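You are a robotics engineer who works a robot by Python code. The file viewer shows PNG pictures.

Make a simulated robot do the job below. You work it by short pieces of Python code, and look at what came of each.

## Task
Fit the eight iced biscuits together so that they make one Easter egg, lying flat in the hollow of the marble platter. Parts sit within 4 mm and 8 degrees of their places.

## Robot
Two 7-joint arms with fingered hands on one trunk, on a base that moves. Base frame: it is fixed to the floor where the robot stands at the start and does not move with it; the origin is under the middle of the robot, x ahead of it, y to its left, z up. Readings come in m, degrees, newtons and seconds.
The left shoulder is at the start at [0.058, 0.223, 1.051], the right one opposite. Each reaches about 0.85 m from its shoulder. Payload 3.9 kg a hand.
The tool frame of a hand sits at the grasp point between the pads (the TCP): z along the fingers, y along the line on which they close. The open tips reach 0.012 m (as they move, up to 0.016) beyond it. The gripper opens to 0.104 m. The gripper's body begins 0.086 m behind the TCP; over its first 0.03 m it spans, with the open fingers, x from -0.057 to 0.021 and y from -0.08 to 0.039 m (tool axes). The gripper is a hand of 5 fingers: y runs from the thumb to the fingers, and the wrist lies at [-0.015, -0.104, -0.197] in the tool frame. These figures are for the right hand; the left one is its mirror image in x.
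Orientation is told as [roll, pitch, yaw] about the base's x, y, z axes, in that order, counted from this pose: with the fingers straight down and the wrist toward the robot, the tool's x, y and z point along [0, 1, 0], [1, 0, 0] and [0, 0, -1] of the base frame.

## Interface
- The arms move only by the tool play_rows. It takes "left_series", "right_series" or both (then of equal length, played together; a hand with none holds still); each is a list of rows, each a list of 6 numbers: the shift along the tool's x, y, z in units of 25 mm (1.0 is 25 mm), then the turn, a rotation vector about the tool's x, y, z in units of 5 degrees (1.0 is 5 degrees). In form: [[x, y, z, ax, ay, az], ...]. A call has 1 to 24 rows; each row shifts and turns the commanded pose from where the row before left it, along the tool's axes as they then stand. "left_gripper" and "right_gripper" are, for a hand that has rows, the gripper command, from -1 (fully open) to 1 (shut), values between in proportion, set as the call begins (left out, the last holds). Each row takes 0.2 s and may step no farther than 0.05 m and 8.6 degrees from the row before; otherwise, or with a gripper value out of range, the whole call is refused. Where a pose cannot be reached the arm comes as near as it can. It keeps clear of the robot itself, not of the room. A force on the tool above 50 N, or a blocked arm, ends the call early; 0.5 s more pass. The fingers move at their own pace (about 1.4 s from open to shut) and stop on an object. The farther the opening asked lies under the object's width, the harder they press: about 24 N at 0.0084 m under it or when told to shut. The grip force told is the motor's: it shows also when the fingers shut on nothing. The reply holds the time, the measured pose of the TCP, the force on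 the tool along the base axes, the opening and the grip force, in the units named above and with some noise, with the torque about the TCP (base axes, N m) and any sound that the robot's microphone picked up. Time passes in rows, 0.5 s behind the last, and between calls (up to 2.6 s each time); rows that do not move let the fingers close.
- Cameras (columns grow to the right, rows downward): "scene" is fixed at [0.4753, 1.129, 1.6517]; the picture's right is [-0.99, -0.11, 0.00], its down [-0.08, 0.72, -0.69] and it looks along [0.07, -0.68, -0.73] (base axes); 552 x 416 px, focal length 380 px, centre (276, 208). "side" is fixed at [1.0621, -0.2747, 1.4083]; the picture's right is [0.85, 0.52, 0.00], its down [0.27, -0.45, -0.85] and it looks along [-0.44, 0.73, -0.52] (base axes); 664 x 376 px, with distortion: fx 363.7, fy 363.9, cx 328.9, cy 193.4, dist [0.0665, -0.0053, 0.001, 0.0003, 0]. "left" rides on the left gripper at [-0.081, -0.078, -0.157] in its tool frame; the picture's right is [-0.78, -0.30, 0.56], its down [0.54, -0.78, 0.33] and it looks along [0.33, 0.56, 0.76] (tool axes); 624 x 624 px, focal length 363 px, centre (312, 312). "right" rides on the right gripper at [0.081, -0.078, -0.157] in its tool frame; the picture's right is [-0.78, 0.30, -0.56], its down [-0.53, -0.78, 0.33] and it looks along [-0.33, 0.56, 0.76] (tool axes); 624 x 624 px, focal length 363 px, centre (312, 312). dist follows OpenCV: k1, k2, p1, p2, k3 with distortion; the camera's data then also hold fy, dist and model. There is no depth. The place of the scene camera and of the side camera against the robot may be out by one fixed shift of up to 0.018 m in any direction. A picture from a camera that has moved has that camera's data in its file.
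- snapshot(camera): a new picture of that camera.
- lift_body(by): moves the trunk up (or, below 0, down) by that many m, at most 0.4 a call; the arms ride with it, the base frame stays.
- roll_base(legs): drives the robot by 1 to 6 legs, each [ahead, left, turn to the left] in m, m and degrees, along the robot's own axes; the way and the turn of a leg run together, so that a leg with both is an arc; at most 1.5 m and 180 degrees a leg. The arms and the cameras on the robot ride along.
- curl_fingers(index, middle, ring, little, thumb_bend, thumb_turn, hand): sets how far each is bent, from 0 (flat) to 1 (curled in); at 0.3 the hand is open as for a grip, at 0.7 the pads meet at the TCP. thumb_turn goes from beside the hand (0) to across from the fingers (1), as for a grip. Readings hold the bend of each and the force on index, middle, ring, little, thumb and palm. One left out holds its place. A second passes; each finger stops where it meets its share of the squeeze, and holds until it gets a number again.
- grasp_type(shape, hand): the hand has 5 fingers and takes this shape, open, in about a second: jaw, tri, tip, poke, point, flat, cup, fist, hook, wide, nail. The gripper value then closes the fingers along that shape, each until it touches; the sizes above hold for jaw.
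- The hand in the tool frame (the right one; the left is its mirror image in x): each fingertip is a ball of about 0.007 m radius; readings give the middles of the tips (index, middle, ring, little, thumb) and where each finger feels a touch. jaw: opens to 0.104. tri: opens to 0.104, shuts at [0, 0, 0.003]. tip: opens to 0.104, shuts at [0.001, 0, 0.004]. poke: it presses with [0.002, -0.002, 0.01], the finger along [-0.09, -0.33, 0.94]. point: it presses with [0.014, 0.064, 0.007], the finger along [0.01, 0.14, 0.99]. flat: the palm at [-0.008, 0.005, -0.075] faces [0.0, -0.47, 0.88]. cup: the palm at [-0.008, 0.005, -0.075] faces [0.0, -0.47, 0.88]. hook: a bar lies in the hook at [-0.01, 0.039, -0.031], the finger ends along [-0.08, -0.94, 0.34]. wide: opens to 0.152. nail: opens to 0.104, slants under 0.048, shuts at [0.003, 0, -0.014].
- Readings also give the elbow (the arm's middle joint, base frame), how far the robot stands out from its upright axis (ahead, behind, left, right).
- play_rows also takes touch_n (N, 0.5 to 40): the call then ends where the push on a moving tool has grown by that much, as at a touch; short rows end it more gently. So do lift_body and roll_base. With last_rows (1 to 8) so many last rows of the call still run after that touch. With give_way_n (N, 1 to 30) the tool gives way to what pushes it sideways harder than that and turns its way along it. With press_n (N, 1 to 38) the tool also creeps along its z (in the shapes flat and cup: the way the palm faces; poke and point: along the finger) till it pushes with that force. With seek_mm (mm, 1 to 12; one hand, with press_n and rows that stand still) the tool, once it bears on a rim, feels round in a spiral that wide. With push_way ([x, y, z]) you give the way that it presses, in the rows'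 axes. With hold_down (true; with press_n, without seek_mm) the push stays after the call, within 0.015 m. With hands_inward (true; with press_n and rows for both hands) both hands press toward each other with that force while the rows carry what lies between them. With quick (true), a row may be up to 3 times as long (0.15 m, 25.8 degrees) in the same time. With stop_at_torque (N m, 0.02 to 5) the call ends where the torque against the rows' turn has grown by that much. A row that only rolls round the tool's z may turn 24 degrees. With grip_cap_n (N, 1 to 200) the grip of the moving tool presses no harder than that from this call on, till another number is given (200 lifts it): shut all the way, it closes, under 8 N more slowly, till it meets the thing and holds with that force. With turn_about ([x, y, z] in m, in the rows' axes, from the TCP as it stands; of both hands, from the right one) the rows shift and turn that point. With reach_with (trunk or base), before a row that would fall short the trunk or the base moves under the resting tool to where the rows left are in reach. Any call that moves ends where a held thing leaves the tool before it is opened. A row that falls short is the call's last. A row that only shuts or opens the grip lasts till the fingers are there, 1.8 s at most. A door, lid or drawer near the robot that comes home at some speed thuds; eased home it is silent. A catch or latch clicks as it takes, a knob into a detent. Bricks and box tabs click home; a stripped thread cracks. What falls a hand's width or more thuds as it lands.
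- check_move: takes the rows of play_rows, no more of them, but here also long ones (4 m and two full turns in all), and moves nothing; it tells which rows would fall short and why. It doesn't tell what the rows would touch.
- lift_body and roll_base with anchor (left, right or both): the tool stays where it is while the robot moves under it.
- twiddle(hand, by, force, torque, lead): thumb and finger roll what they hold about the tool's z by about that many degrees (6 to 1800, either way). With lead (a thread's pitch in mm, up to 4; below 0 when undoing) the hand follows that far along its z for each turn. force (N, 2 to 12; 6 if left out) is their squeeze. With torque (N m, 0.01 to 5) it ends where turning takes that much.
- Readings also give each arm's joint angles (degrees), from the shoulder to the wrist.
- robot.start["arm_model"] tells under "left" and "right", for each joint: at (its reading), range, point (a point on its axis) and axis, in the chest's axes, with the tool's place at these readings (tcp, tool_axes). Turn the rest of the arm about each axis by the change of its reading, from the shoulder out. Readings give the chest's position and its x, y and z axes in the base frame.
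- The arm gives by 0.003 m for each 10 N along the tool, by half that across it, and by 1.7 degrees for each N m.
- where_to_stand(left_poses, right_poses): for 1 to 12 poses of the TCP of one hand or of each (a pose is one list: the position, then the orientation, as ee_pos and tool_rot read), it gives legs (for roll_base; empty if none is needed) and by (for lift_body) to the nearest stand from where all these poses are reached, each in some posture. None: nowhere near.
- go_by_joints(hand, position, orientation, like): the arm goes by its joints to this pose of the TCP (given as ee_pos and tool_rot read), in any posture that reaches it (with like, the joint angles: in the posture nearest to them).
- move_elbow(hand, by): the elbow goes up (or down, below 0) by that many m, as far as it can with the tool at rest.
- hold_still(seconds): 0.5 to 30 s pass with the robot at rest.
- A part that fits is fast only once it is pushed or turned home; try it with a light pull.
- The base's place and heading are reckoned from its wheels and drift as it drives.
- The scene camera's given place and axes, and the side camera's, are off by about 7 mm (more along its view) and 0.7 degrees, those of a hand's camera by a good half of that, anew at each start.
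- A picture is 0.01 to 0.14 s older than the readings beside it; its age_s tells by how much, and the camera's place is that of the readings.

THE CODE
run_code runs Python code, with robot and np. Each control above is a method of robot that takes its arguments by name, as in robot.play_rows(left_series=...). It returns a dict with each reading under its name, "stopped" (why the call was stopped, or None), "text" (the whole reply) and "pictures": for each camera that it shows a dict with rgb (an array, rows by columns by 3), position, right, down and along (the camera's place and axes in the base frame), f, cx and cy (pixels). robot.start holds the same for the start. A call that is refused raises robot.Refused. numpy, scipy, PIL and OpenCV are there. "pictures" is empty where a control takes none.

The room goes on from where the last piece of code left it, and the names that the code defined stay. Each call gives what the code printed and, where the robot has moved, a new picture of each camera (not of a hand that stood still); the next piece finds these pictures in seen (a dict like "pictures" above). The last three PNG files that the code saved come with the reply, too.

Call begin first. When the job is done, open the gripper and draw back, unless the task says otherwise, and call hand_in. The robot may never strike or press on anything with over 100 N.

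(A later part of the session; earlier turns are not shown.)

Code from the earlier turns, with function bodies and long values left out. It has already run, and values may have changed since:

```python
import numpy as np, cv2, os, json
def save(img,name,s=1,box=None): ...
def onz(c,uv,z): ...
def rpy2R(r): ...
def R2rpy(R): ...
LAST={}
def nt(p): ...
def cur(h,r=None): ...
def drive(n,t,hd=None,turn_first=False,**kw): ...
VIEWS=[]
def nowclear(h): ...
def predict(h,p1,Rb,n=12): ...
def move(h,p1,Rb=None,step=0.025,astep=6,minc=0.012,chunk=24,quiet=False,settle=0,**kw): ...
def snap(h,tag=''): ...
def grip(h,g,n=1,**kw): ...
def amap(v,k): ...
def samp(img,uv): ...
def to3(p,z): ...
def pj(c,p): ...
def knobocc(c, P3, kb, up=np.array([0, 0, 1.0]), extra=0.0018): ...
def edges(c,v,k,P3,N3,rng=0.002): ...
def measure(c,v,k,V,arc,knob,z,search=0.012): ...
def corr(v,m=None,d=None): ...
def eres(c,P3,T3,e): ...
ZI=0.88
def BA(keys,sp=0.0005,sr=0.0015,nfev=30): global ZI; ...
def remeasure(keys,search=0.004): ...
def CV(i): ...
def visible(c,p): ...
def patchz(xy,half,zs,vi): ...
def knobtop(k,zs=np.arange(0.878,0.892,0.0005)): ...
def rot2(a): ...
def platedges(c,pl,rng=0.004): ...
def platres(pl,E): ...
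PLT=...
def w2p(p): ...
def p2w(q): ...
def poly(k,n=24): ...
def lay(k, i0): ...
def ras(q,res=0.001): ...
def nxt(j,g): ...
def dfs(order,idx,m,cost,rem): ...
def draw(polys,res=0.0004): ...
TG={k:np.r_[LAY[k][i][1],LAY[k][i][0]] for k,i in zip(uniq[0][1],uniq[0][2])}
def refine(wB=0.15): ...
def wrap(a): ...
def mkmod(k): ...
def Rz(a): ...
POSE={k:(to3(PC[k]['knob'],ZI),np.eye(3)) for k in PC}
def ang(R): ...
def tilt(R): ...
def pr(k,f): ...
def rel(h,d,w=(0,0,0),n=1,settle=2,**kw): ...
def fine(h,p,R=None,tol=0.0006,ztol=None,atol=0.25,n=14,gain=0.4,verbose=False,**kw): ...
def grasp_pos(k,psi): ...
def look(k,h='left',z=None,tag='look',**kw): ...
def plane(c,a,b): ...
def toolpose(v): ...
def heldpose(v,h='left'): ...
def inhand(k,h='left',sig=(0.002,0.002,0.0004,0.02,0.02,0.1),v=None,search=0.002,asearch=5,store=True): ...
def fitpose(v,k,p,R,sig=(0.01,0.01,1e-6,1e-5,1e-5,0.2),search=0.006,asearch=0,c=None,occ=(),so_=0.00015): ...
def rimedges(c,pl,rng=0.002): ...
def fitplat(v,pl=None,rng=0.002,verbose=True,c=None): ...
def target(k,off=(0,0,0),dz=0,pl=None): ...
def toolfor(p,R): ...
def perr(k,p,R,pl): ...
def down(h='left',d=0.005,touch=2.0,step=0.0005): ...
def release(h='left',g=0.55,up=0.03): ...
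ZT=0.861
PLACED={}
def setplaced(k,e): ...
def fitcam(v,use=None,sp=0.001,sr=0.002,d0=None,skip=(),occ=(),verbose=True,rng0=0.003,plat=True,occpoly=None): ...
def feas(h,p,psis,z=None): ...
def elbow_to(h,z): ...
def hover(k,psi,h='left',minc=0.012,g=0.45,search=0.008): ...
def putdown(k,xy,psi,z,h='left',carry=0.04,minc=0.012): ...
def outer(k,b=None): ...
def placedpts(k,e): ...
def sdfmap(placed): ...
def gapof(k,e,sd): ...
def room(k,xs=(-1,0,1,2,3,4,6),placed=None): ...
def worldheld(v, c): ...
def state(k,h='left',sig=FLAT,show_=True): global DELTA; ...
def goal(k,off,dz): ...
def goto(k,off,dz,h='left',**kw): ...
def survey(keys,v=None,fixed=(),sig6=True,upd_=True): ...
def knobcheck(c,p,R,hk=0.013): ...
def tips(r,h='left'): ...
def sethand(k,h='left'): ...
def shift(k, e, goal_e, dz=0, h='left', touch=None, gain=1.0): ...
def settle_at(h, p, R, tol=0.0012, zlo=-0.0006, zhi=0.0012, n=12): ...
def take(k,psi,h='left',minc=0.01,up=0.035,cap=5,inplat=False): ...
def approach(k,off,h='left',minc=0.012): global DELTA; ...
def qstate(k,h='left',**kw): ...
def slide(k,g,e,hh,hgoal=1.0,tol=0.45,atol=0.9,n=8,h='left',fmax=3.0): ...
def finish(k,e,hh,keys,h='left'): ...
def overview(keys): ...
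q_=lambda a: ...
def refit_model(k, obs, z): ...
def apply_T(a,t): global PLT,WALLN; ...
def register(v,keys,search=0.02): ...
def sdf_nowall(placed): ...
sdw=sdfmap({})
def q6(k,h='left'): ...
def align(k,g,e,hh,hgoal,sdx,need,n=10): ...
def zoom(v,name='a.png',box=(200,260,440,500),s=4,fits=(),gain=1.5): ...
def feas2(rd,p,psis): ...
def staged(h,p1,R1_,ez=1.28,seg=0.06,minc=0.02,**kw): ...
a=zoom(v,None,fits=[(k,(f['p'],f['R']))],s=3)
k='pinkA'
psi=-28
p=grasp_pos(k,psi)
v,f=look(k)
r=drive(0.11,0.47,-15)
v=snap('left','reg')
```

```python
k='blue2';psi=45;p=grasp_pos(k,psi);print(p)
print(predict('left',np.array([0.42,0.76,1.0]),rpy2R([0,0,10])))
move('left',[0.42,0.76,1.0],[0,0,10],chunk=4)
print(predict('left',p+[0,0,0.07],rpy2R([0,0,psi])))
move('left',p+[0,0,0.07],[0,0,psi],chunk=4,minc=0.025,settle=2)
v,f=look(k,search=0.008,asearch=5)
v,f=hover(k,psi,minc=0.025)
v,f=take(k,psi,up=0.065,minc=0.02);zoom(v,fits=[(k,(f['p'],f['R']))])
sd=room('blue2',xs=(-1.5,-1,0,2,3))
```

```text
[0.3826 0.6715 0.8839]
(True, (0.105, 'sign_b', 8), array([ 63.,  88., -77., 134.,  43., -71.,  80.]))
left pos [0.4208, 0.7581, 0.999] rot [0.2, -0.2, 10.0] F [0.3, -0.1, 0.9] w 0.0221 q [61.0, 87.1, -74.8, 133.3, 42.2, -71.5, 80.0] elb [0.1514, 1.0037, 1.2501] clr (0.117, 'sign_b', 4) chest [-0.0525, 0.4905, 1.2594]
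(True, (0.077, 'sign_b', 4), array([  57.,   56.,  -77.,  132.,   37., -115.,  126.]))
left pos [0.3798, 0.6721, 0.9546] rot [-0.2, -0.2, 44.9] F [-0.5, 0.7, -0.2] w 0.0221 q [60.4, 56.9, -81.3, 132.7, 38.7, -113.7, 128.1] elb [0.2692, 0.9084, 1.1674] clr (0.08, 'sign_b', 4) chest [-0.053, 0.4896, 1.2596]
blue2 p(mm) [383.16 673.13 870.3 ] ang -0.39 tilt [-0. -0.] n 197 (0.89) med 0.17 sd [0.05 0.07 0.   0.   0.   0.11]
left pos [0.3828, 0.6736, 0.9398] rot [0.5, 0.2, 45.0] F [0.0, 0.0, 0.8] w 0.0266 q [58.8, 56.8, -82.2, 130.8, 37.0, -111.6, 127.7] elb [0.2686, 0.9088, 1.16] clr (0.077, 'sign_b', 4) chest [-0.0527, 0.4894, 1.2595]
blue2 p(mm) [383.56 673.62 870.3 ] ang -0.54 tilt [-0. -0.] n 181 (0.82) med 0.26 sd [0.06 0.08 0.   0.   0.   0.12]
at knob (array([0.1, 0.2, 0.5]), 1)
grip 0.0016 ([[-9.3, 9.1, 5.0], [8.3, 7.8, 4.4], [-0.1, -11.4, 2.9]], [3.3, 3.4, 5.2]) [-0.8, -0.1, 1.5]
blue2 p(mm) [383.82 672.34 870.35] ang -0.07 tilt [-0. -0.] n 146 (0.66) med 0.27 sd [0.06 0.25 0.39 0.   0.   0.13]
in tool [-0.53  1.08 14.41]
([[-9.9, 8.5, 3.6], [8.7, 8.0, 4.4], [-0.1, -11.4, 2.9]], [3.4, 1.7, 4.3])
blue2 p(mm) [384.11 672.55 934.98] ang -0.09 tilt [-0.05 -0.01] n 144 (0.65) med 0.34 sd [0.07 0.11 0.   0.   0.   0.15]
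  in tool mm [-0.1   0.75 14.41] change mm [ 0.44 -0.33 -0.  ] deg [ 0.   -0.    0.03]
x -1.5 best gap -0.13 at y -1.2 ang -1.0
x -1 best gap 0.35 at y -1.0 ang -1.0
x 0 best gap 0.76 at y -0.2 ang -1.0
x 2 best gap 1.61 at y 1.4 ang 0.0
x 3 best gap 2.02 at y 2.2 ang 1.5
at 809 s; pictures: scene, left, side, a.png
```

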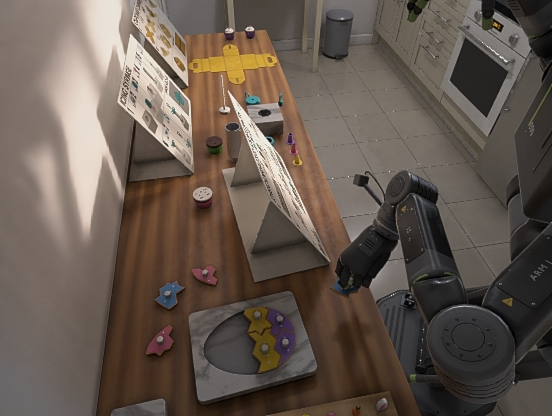

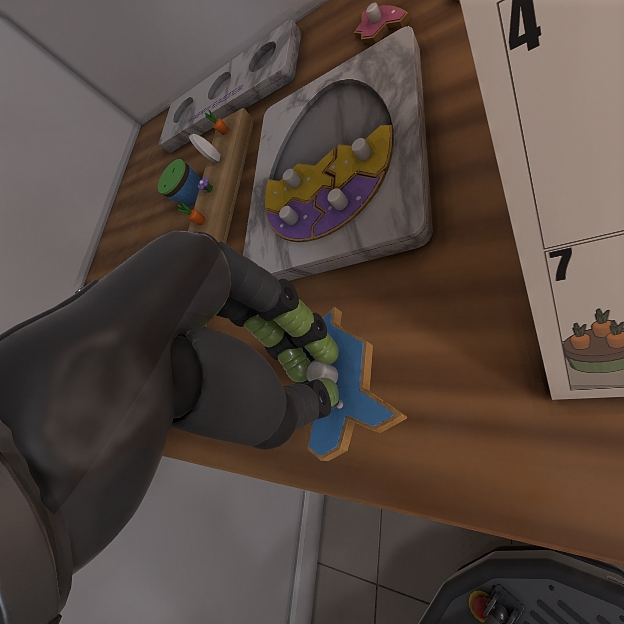

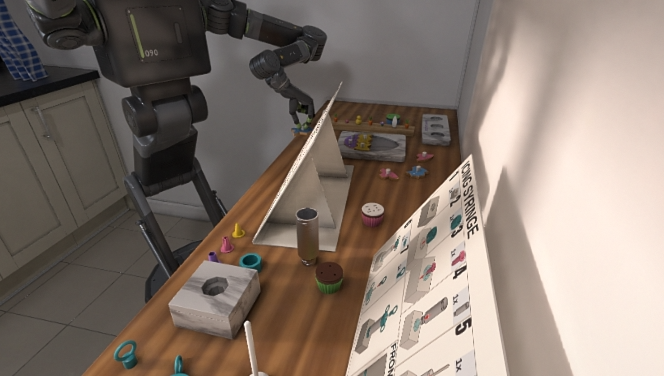

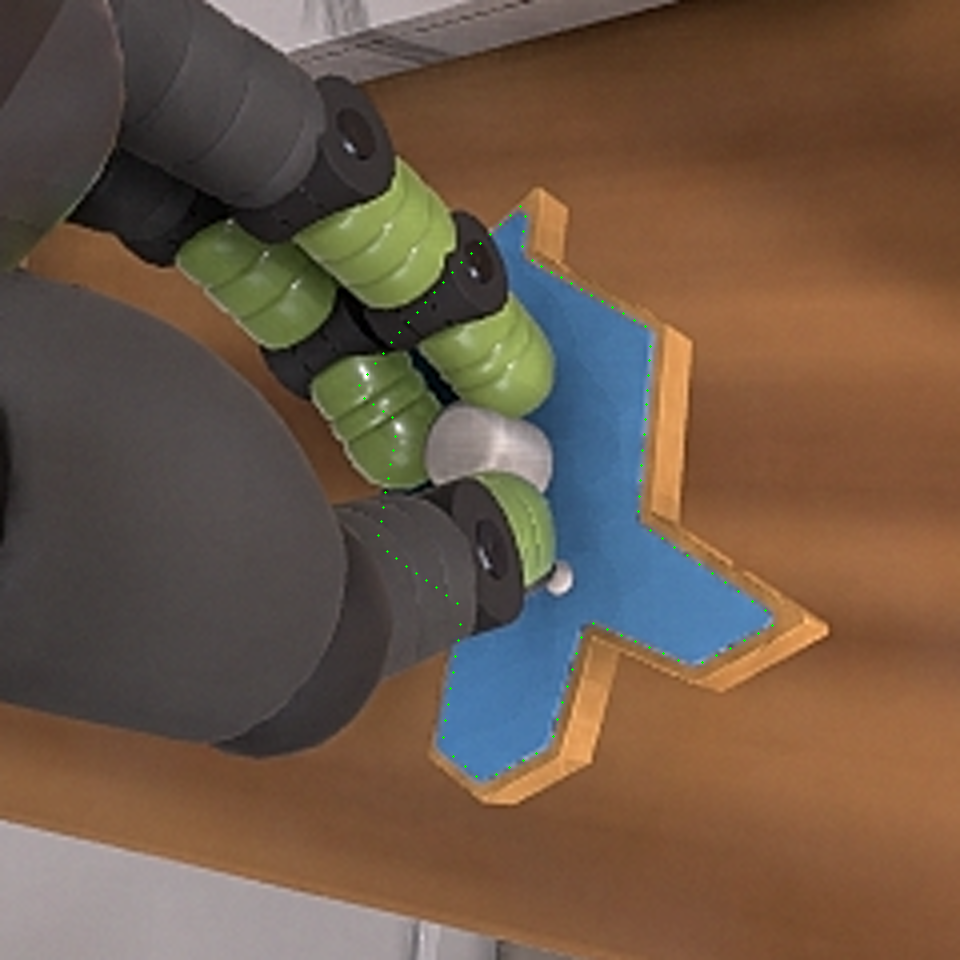

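```python
DELTA=(np.zeros(3),0)
off=(4.0,3.3,0.5)
sdn=sdf_nowall(PLACED)
move('left',[0.46,0.77,0.955],[0,0,-5],step=0.015,chunk=4,minc=0.025)
tp,tR=goal(k,off,0.045);print(R2rpy(tR),predict('left',tp,tR))
move('left',tp,tR,step=0.015,chunk=4)
v,e,hh=approach(k,off)
e,hh,ok=align(k,np.array(off),e,hh,10.5,sd,1.2);print(ok)
if ok:
    shift(k,e,np.array(off),dz=2.0-hh,touch=2.0);v,e,hh=q6(k)
v=VIEWS[-1];zoom(v,fits=[(k,heldpose(v))],gain=1.8,box=(230,240,470,480))
```

```text
left pos [0.4606, 0.7722, 0.9555] rot [0.0, 0.2, -5.3] F [0.5, 0.8, 1.3] w 0.0028 q [60.6, 86.3, -80.6, 120.4, 45.0, -50.8, 60.4] elb [0.1581, 0.9971, 1.2444] clr (0.111, 'sign_b', 8) chest [-0.0525, 0.49, 1.2602]
[ -0.3315  -0.2204 -70.3684] (True, (0.109, 'sign_b', 8), array([ 69.,  54., -73.,  47., 117., -68., -74.]))
left pos [0.6117, 0.7803, 0.9456] rot [-0.5, -0.3, -70.5] F [-0.4, -0.3, -0.3] w 0.0039 q [68.2, 54.1, -71.6, 47.0, 116.7, -68.6, -74.4] elb [0.2901, 0.8937, 1.1909] clr (0.128, 'rack', 7) chest [-0.0499, 0.4894, 1.2621]
left pos [0.613, 0.782, 0.9302] rot [0.2, 0.1, -70.5] F [0.4, 0.5, -0.5] w 0.004 q [68.9, 53.9, -75.8, 46.3, 119.4, -66.3, -76.0] elb [0.2914, 0.8882, 1.1884] clr (0.122, 'rack', 7) chest [-0.0507, 0.4899, 1.2588]
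blue2 p(mm) [612.2  780.06 899.44] ang -116.50 tilt [0.28 0.2 ] n 136 (0.61) med 0.31 sd [0.12 0.06 0.   0.   0.   0.15]
  in tool mm [ 0.42  1.18 14.4 ] change mm [ 0.51  0.43 -0.  ] deg [ 0.01 -0.01  1.02]
cam d mm [-1.56  1.08 -0.79] deg [0.02 0.03 0.15] [94, 2, ('purA', 170), ('purB', 167), ('yelA', 108), ('yelB', 190)] med px 0.14
  ERR [ 2.87  4.47 -0.  ] height 12.38 F [0.4, 0.9, 0.7] [3.1, 2.3, 0.0, 0.0, 3.9]
  ERR [4.49 3.89 0.37] h 11.1 tilt [-1.1 -2.4] gapN 2.53 gapW 2.84 F [-0.7, 0.0, -0.5]
True
  ERR [3.32 3.14 0.86] h 2.8 tilt [-0.7 -2.3] gapN 1.89 gapW 2.73 F [0.7, -0.5, 0.0]
at 825 s; pictures: scene, left, side, a.png
```

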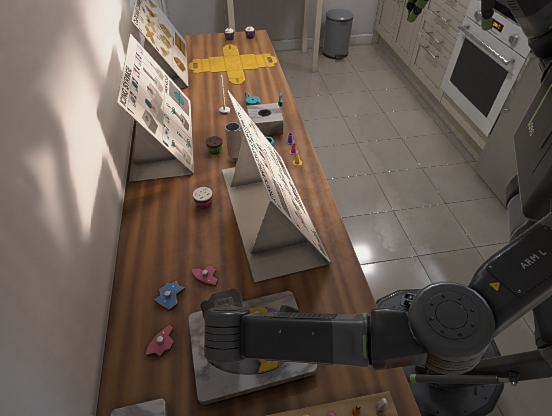

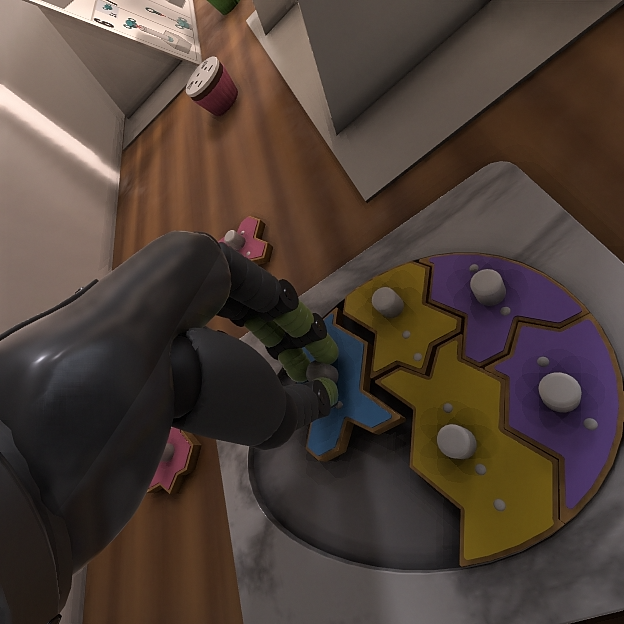

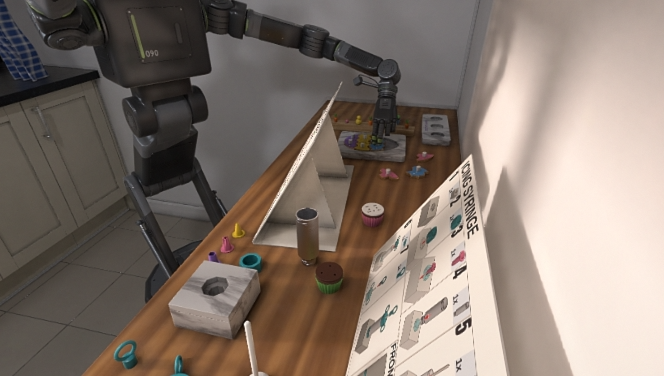

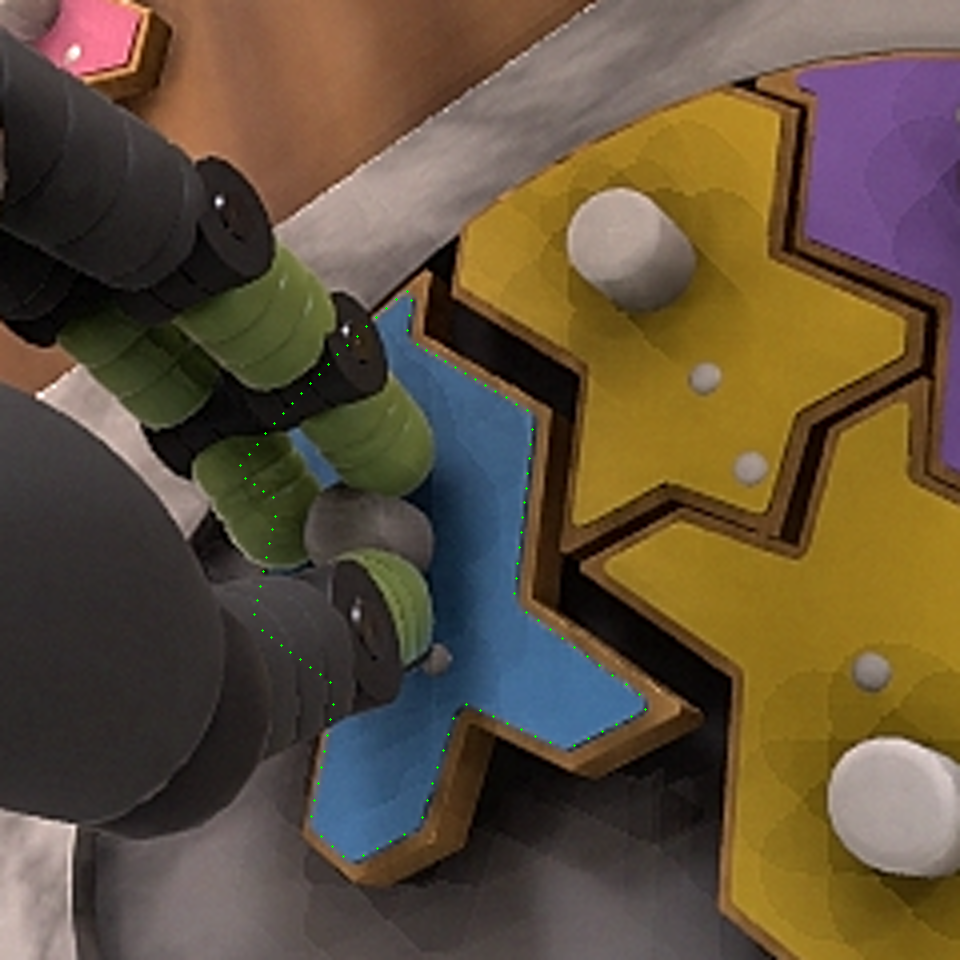

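```python
def home(k,g,e,hh,n=5,tol=0.55,atol=1.0):
    g=np.array(g,float)
    for i in range(n):
        shift(k,e,g,dz=0.9-hh,touch=3.0,gain=0.9);v,e,hh=q6(k)
        if (np.linalg.norm(e[:2]-g[:2])<tol and abs(e[2]-g[2])<atol) or np.linalg.norm(LAST['left_ft_force'][:2])>2.8: break
    return e,hh
e,hh=home(k,(-1.2,-0.7,0),e,hh)
v,c,out=finish(k,e,hh,['purA','purB','yelA','yelB','blue2'])
```

```text
ERR [-0.04 -0.97 -0.17] h 1.3 tilt [-0.7 -1.6] gapN 1.06 gapW -0.11 F [-0.1, 0.5, 0.1]
  ERR [-1.85 -1.04 -0.55] h 0.7 tilt [-0.5 -0.7] gapN -0.46 gapW 0.36 F [0.5, 0.1, -0.6]
  ERR [-1.46 -0.57  0.24] h 1.1 tilt [-0.5 -1.1] gapN -0.45 gapW 0.51 F [-0.2, 0.2, -0.3]
open 0.021 [0.1, 0.0, 0.0, 0.0, 0.1, 0.0] [-0.2, -0.1, -0.6]
left pos [0.61, 0.7753, 0.9307] rot [-0.5, -0.5, -69.9] F [0.8, -0.8, -0.1] w 0.021 q [67.7, 54.2, -73.7, 47.8, 118.4, -66.2, -74.3] elb [0.2906, 0.8945, 1.1859] clr (0.127, 'rack', 7) chest [-0.0512, 0.4899, 1.2592]
cam d mm [-1.29  1.99 -0.57] deg [0.13 0.08 0.03] [161, 13] med px 0.1
  purA err [-0.48  0.1   0.33] frac 0.98 med 0.10 | 6d: dz -0.2(1.3) tilt [-0.6  0.6]
  purB err [-0.66  0.41 -0.51] frac 0.99 med 0.15 | 6d: dz -0.4(1.2) tilt [2.8 1.8]
  yelA err [-1.12 -0.42 -0.94] frac 0.70 med 0.08 | 6d: dz -0.2(1.5) tilt [ 0.3 -0.6]
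  yelB err [-1.06  0.2  -0.36] frac 0.76 med 0.07 | 6d: dz 0.4(0.8) tilt [-0.4 -0.4]
 blue2 err [-1.24 -0.69  0.38] frac 0.84 med 0.13 | 6d: dz -0.4(0.9) tilt [-0.3 -0.5]
at 839 s; pictures: scene, left, side, a.png
```

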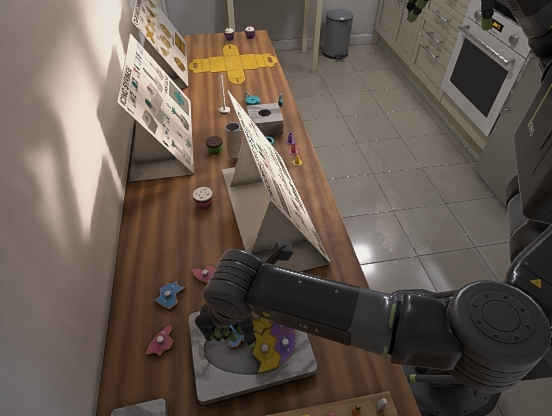

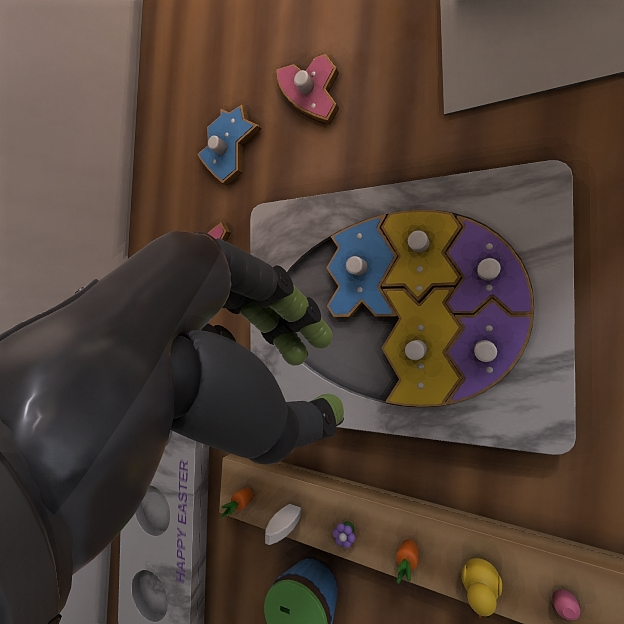

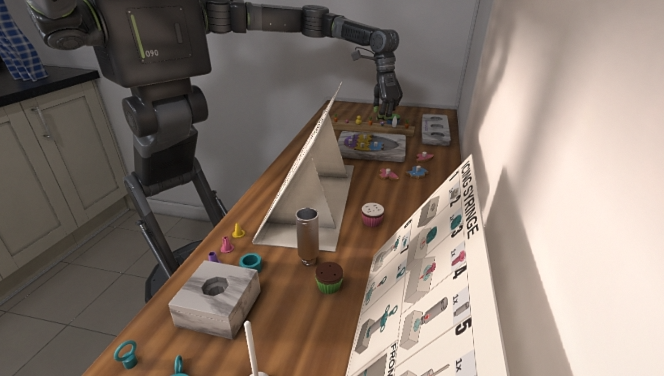

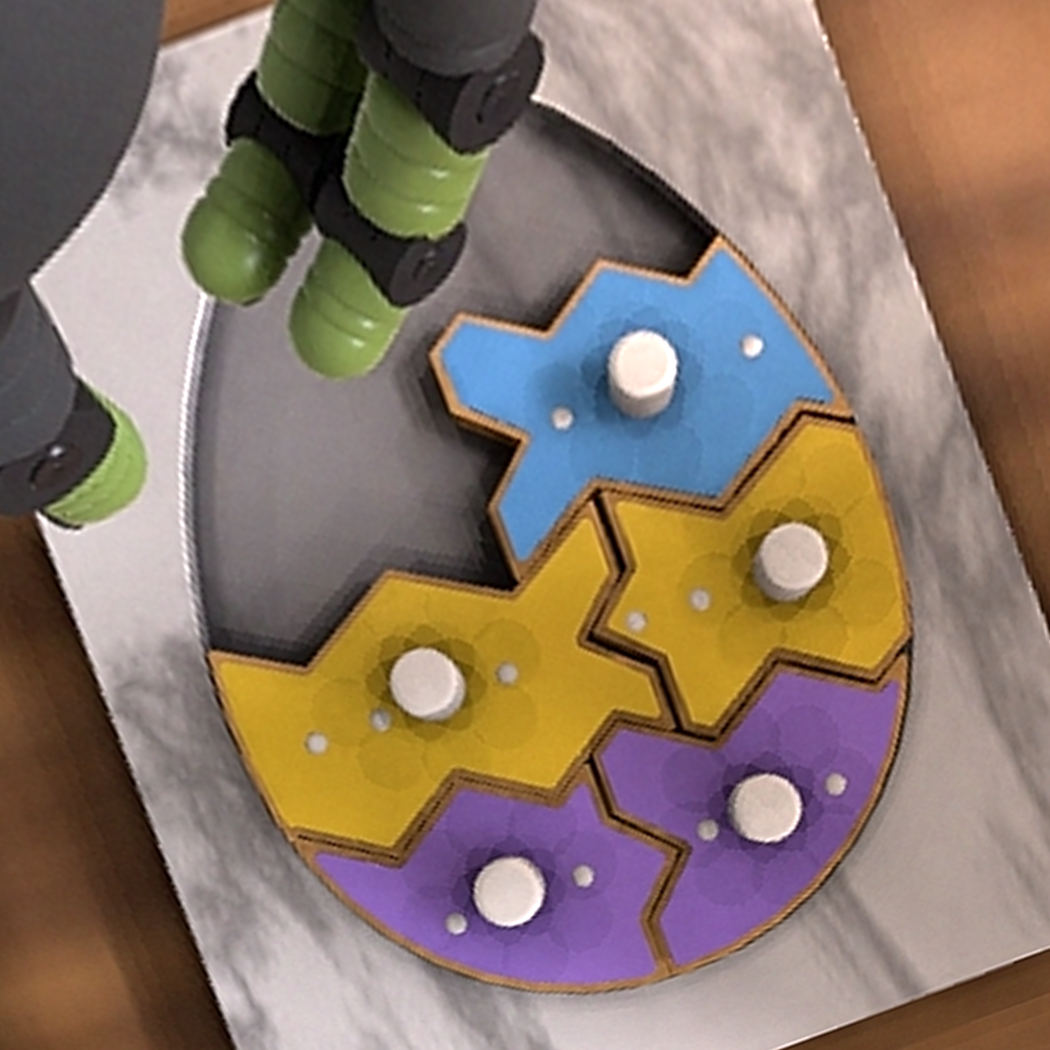

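```python
move('left',[0.50,0.80,1.03],[0,10,-35],chunk=4,quiet=True)
r=drive(0.245,0.47)
robot.hold_still(seconds=0.5);v=snap('left','reg');register(v,['purA','purB','yelA','yelB','blue2','pinkB'],search=0.012)
c,d=fitcam(v,rng0=0.004)
k='blue1';psi=-55;print('turn left to do',wrap(np.degrees(TG[k][2]+PLT[2])-ang(POSE[k][1])))
p=grasp_pos(k,psi);print(predict('left',p,rpy2R([0,0,psi])))
move('left',p+[-0.03,0.01,0.08],[0,0,psi],chunk=4)
v,f=hover(k,psi)
v,f=take(k,psi,up=0.06);zoom(v,fits=[(k,(f['p'],f['R']))])
sd=room(k,xs=(-1.5,-1,-0.5,0,0.5,1,2));sdn=sdf_nowall(PLACED)
for y in (1,1.5,2): print(y,max((round(float(gapof(k,(x,y,a),sdn)),2),round(x,1),a) for x in np.arange(-1,4,0.2) for a in (-2,-1.5,-1,-0.5,0,0.5,1)),gapof(k,(0.5,y,0),sdw))
```

```text
stopped: None
left pos [0.627, 0.8346, 1.0294] rot [-0.3, 10.0, -35.8] F [-0.4, -0.2, 0.3] w 0.021 gf 0.0 q [81.7, 81.5, -83.2, 98.7, 91.0, -61.8, -4.9] elb [0.3096, 1.0241, 1.2522]
right pos [0.4016, 0.4799, 1.3935] rot [-0.2, 0.2, -14.3] F [-1.4, -0.4, 0.0] w 0.1037 gf 0.0 q [129.7, 8.5, -64.6, 96.3, -84.0, 115.3, -90.2] elb [0.2899, 0.2079, 1.4737]
{'time_s': 842.8, 'robot x, y, heading': [0.1009, 0.5191, -14.3], 'chest position': [0.0756, 0.5275, 1.2591], 'stands out': [0.495, 0.316, 0.607, 0.314], 'trunk travel left (down, up)': [-0.373, 0.018]} [[0.9691, -0.2466, -0.0022], [0.2466, 0.9691, -0.0022], [0.0027, 0.0015, 1.0]]
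base nt [0.2425 0.4699 0.    ]
purA [ 2.3 -1.8] -0.09
purB [ 2.3 -1.7] -0.09
yelA [ 2.1 -1.6] -0.02
yelB [ 2.2 -1.9] 0.03
blue2 [ 2.1 -1.7] 0.12
pinkB [ 1.7 -1.6] -0.0
frame turn -0.05 shift [ 2.1 -1.7]
wall 1.0685496637249323
cam d mm [-0.1   0.1   0.93] deg [ 0.01 -0.   -0.05] [141, 32, ('purA', 163), ('purB', 165), ('yelA', 187), ('yelB', 219), ('blue2', 175)] med px 0.12
turn left to do 30.309026432655003
(True, (0.049, 'wall', 5), array([ 67.,  41., -79.,  45., 110., -49., -52.]))
left pos [0.7552, 0.7162, 0.9659] rot [-0.2, 0.0, -55.2] F [-0.7, -0.3, 1.1] w 0.021 q [73.7, 53.1, -79.8, 65.2, 104.5, -51.9, -38.1] elb [0.4281, 0.9256, 1.206] clr (0.074, 'wall', 5) chest [0.0769, 0.5262, 1.2596]
left pos [0.7826, 0.7106, 0.9383] rot [-0.1, 0.3, -55.2] F [0.4, 0.4, 0.4] w 0.0254 q [71.8, 45.5, -78.2, 52.2, 106.2, -52.5, -45.4] elb [0.4481, 0.8867, 1.1877] clr (0.051, 'wall', 5) chest [0.0758, 0.5263, 1.2591]
blue1 p(mm) [784.91 706.5  870.3 ] ang 68.31 tilt [0. 0.] n 135 (0.71) med 0.16 sd [0.07 0.07 0.   0.   0.   0.15]
at knob (array([-0.3,  0.6,  0.2]), 1)
grip 0.0032 ([[-9.3, 5.5, 5.0], [9.1, 10.3, 3.7], [0.2, -11.3, 3.1]], [3.2, 3.7, 4.6]) [-0.9, 1.0, 0.2]
blue1 p(mm) [784.81 707.41 870.28] ang 70.68 tilt [0. 0.] n 104 (0.55) med 0.18 sd [0.3  0.09 0.42 0.   0.   0.16]
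in tool [ 2.17  0.89 14.27]
([[-9.3, 5.5, 5.0], [9.1, 10.3, 3.7], [0.2, -11.3, 3.1]], [3.0, 3.9, 4.7])
blue1 p(mm) [784.43 706.17 930.67] ang 69.53 tilt [-0.09  0.03] n 104 (0.55) med 0.22 sd [0.09 0.08 0.   0.   0.   0.19]
  in tool mm [ 2.46  0.56 14.27] change mm [ 0.28 -0.33 -0.  ] deg [ 0.   -0.01  1.15]
x -1.5 best gap 0.34 at y 0.0 ang -0.5
x -1 best gap 0.73 at y 0.0 ang -0.5
x -0.5 best gap 0.84 at y -0.2 ang -1.0
x 0 best gap 0.71 at y -0.2 ang -1.5
x 0.5 best gap 0.52 at y -0.2 ang -2.0
x 1 best gap 0.33 at y -0.2 ang -2.5
x 2 best gap -0.25 at y 0.0 ang -3.0
1 (1.14, np.float64(-0.0), -0.5) -1.0311973
1.5 (1.22, np.float64(0.4), -0.5) -1.4850699
2 (1.3, np.float64(0.8), -0.5) -1.9321368
at 857 s; pictures: scene, right, left, side, a.png
```

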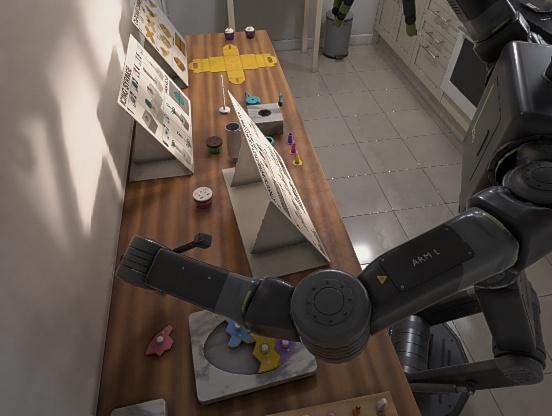

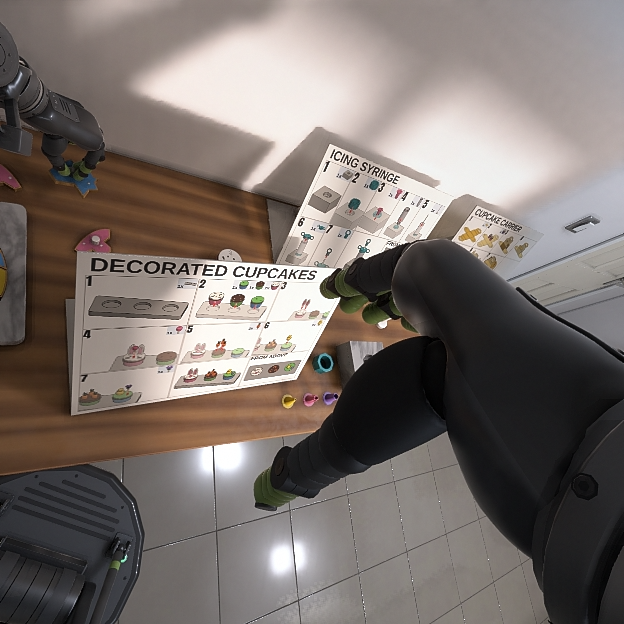

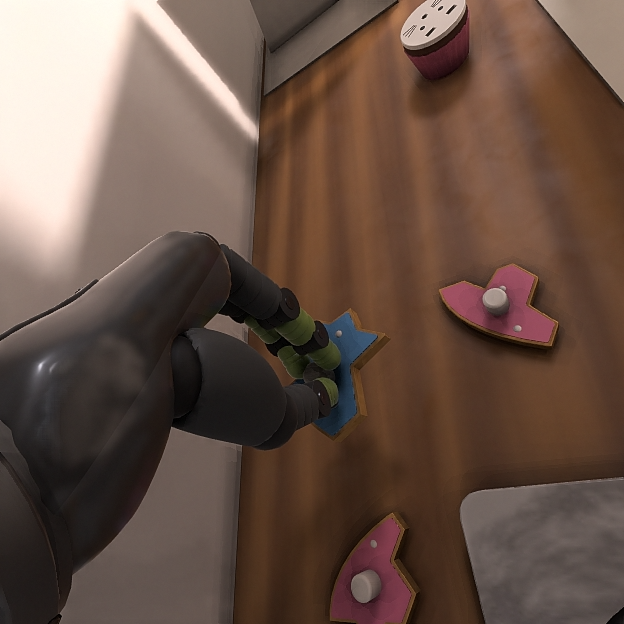

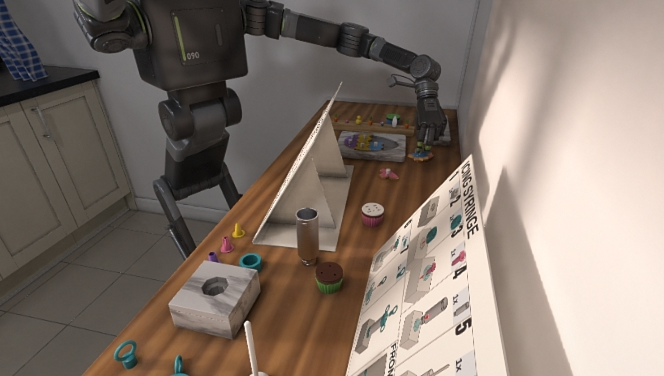

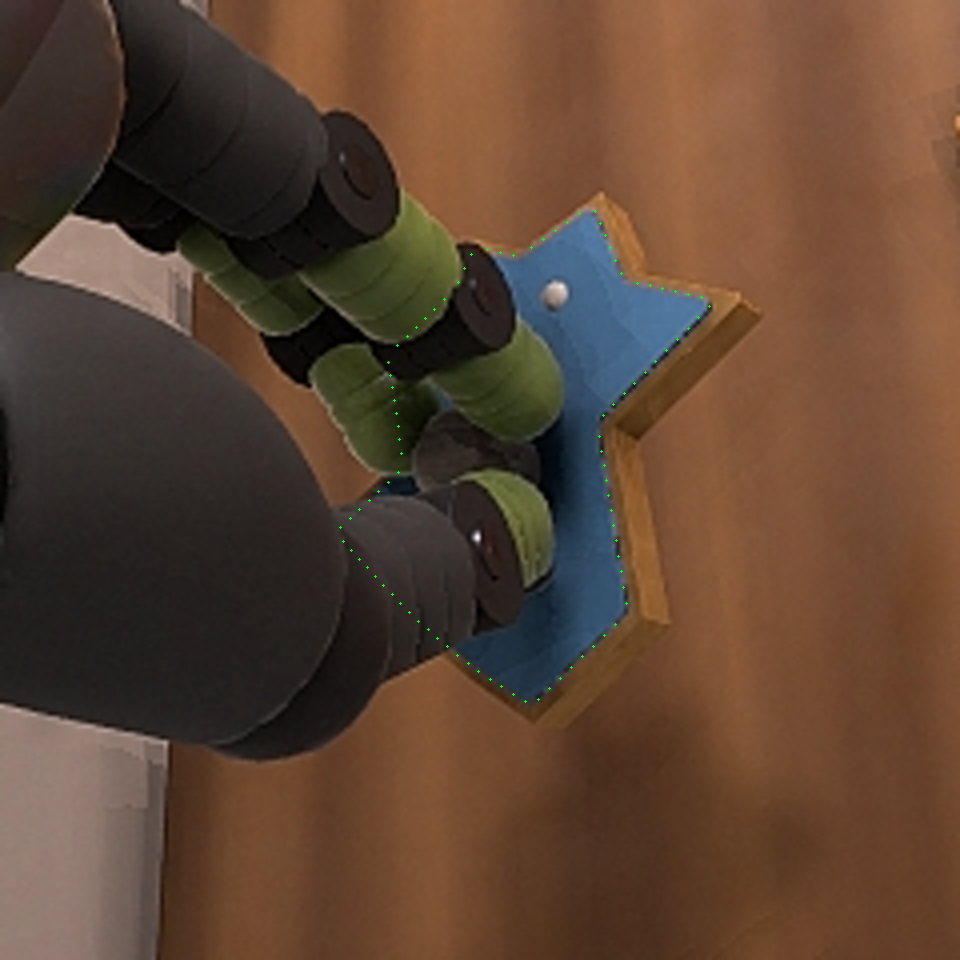

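```python
g1=np.array((0.1,1.0,-0.5))
move('left',[0.68,0.79,0.955],[0,0,-35],step=0.015,chunk=6,quiet=True)
v,e,hh=approach(k,g1)
v,e,hh=q6(k)
e,hh,ok=align(k,g1,e,hh,10.2,sdn,0.55);print(ok)
if ok:
    shift(k,e,e+(g1-e)*0.3,dz=6.0-hh,touch=2.0);v,e,hh=q6(k)
v=VIEWS[-1];zoom(v,fits=[(k,heldpose(v))],gain=1.8,box=(230,240,470,480))
```

```text
left pos [0.5832, 0.8396, 0.9311] rot [0.0, -0.4, -26.1] F [0.1, 0.3, -0.5] w 0.0027 q [65.4, 91.1, -89.9, 111.7, 68.3, -30.8, 19.2] elb [0.2599, 1.0485, 1.2511] clr (0.073, 'rack', 7) chest [0.0755, 0.5274, 1.2541]
blue1 p(mm) [584.8  840.65 899.86] ang 98.70 tilt [ 0.04 -0.07] n 101 (0.53) med 0.20 sd [0.12 0.07 0.   0.   0.   0.21]
  in tool mm [ 2.25  0.62 14.27] change mm [-0.21  0.07  0.  ] deg [-0.    0.   -0.14]
cam d mm [ 0.53 -1.31 -0.92] deg [ 0.05  0.03 -0.01] [116, 17, ('purA', 170), ('purB', 180), ('yelA', 113), ('yelB', 127), ('blue2', 132)] med px 0.16
  ERR [-0.7  -0.74 -0.19] height 12.72 F [0.2, 0.7, 0.7] [2.8, 4.0, 0.0, 0.1, 4.9]
  ERR [-0.36 -0.75  0.74] h 12.7 tilt [-0.7 -2.4] gapN -0.24 gapW 0.74 F [-0.6, -0.4, -0.2]
  ERR [ 0.24 -0.01  2.19] h 10.5 tilt [-1.7 -2.4] gapN -0.85 gapW -0.66 F [1.4, 0.1, -0.3]
  ERR [ 0.3   1.97 -1.59] h 10.1 tilt [-0.7 -4.5] gapN 0.15 gapW -1.52 F [-0.2, 0.3, 0.0]
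  ERR [0.8  1.22 0.59] h 10.0 tilt [-0.5 -4.5] gapN 0.39 gapW -1.54 F [0.0, 1.1, 0.5]
  ERR [-0.04  0.91 -0.15] h 10.9 tilt [-0.1 -4.7] gapN 1.05 gapW -0.68 F [0.3, 0.0, 0.2]
True
  ERR [-0.74 -0.09 -2.83] h 6.3 tilt [0.1 1.1] gapN -0.63 gapW 0.49 F [0.0, -0.2, 0.6]
at 876 s; pictures: scene, left, side, a.png
```

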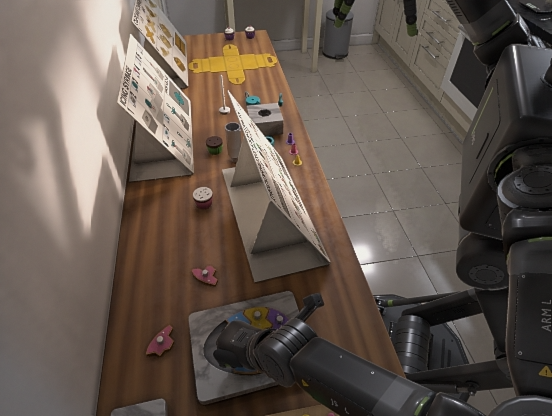

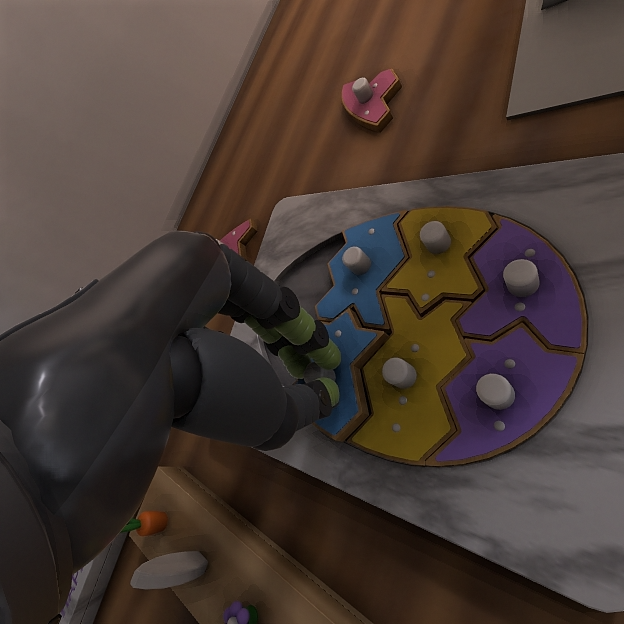

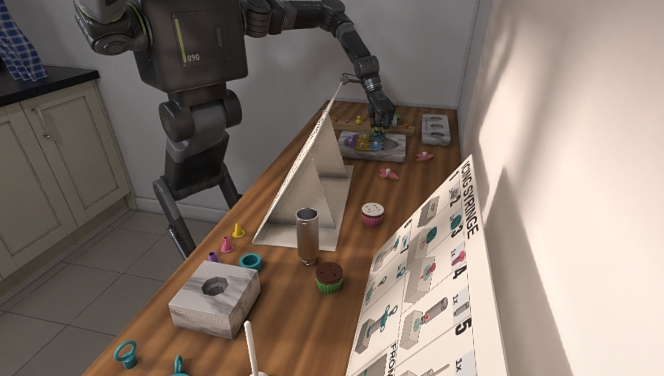

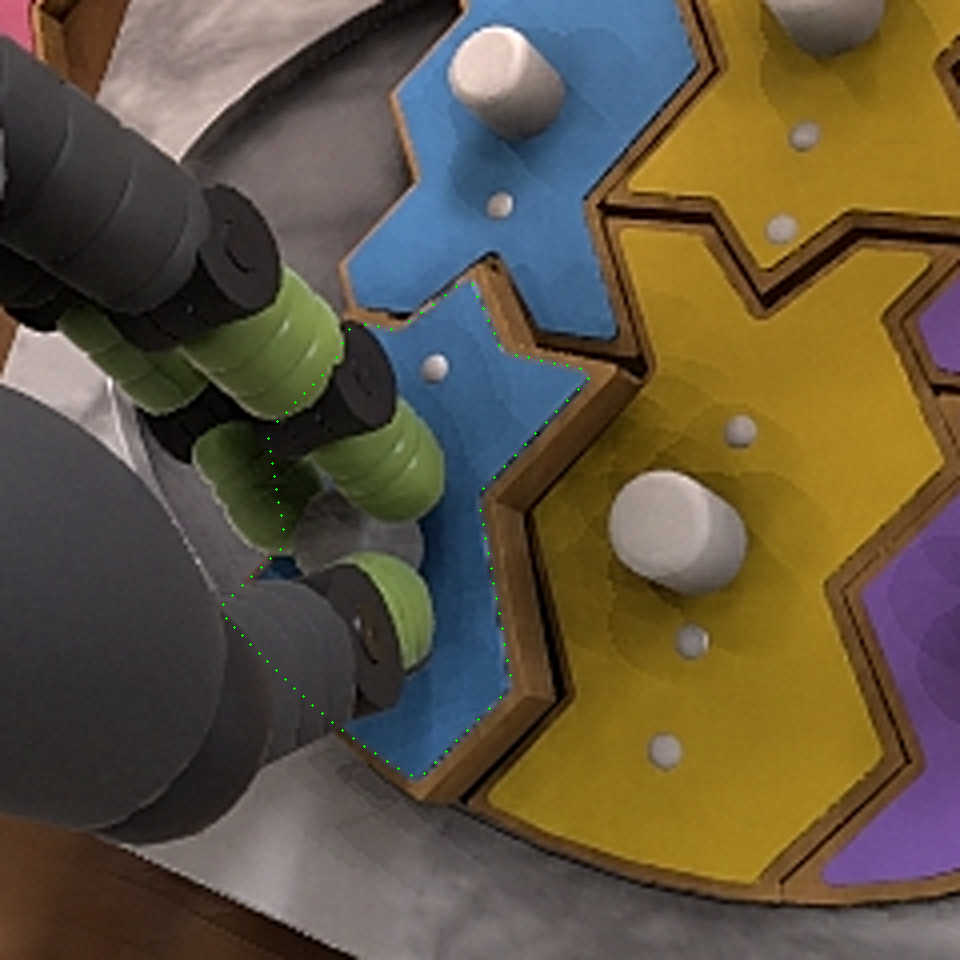

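```python
g2=np.array((-0.3,0.0,-0.6))
shift(k,e,g2,dz=0.0,touch=3.0);v,e,hh=q6(k)
shift(k,e,g2,dz=-1.8,touch=2.0,gain=1.0);v,e,hh=q6(k)
zoom(v,fits=[(k,heldpose(v))],gain=1.8,box=(230,240,470,480))
```

```text
ERR [-0.7   0.38  0.07] h 5.7 tilt [-1.3 -0.5] gapN 0.91 gapW 0.08 F [-0.5, -0.3, -0.5]
  ERR [ 0.21 -0.19 -0.37] h 3.8 tilt [-1.1 -1.1] gapN 0.20 gapW 0.37 F [-0.1, -0.1, 0.1]
at 880 s; pictures: scene, side, a.png
```

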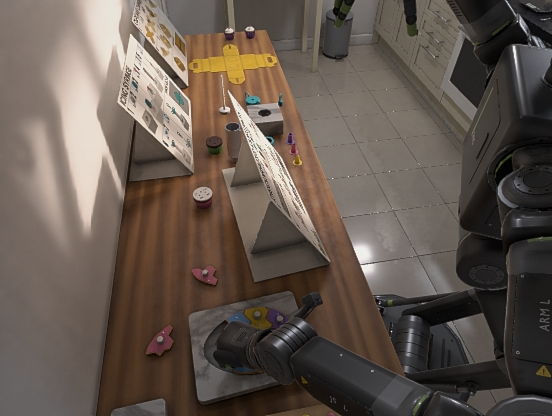

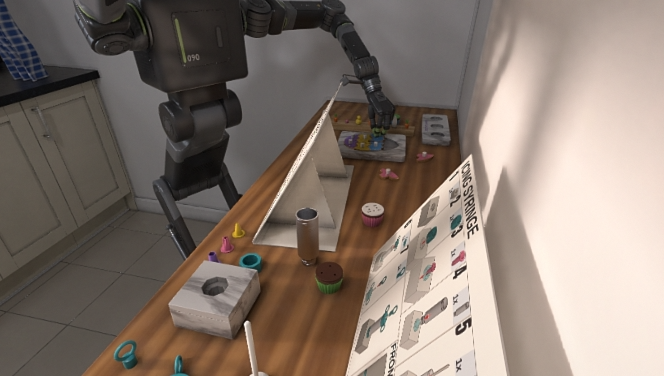

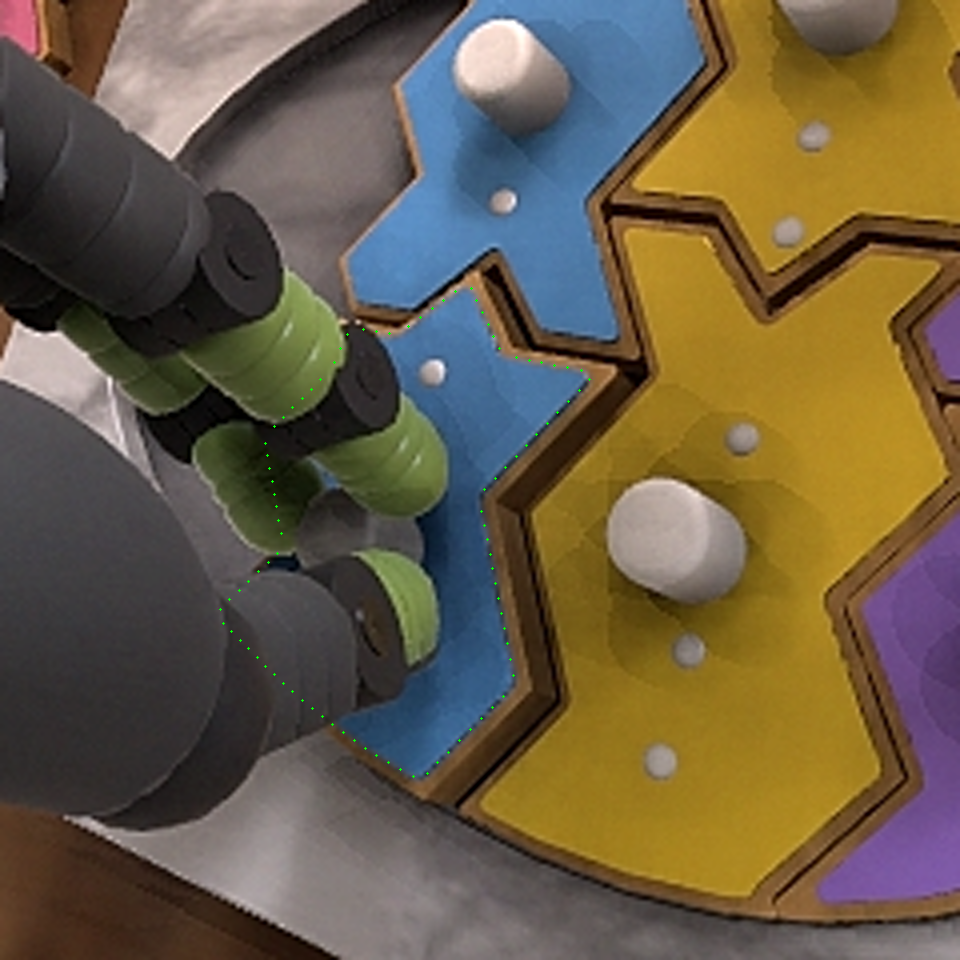

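```python
e,hh=home(k,(-1.6,0.1,0),e,hh,n=4)
v,c,out=finish(k,e,hh,['purA','purB','yelA','yelB','blue2','blue1'])
```

```text
ERR [-1.23  0.18  0.61] h 1.2 tilt [ 0.1 -1. ] gapN 0.36 gapW 0.33 F [-0.7, 0.6, -0.3]
open 0.0224 [0.0, 0.0, 0.1, 0.1, 0.1, 0.1] [-1.8, 0.8, 0.1]
left pos [0.5823, 0.839, 0.9324] rot [-0.3, 0.0, -27.6] F [0.0, -0.4, -0.3] w 0.0224 q [64.2, 91.2, -88.3, 111.4, 71.0, -31.0, 15.7] elb [0.2586, 1.0428, 1.2506] clr (0.073, 'rack', 7) chest [0.0753, 0.5274, 1.2541]
cam d mm [-0.29  0.33  0.55] deg [0.02 0.02 0.  ] [160, 13] med px 0.1
  purA err [-0.56  0.08  0.38] frac 0.99 med 0.09 | 6d: dz 0.1(1.2) tilt [-0.8  0.7]
  purB err [-0.65  0.41 -0.44] frac 0.98 med 0.13 | 6d: dz -0.6(1.3) tilt [2.6 1.3]
  yelA err [-1.18 -0.33 -1.01] frac 0.84 med 0.09 | 6d: dz -0.2(1.5) tilt [ 0.1 -0.7]
  yelB err [-1.18  0.46 -0.01] frac 0.69 med 0.09 | 6d: dz 0.2(0.8) tilt [ 0.4 -0.2]
 blue2 err [-1.15 -0.8  -0.02] frac 0.86 med 0.14 | 6d: dz 0.1(0.9) tilt [-0.6 -0.3]
 blue1 err [-1.84  0.58 -0.1 ] frac 0.92 med 0.16 | 6d: dz -0.1(1.2) tilt [1.2 2.3]
at 889 s; pictures: scene, left, side, a.png
```

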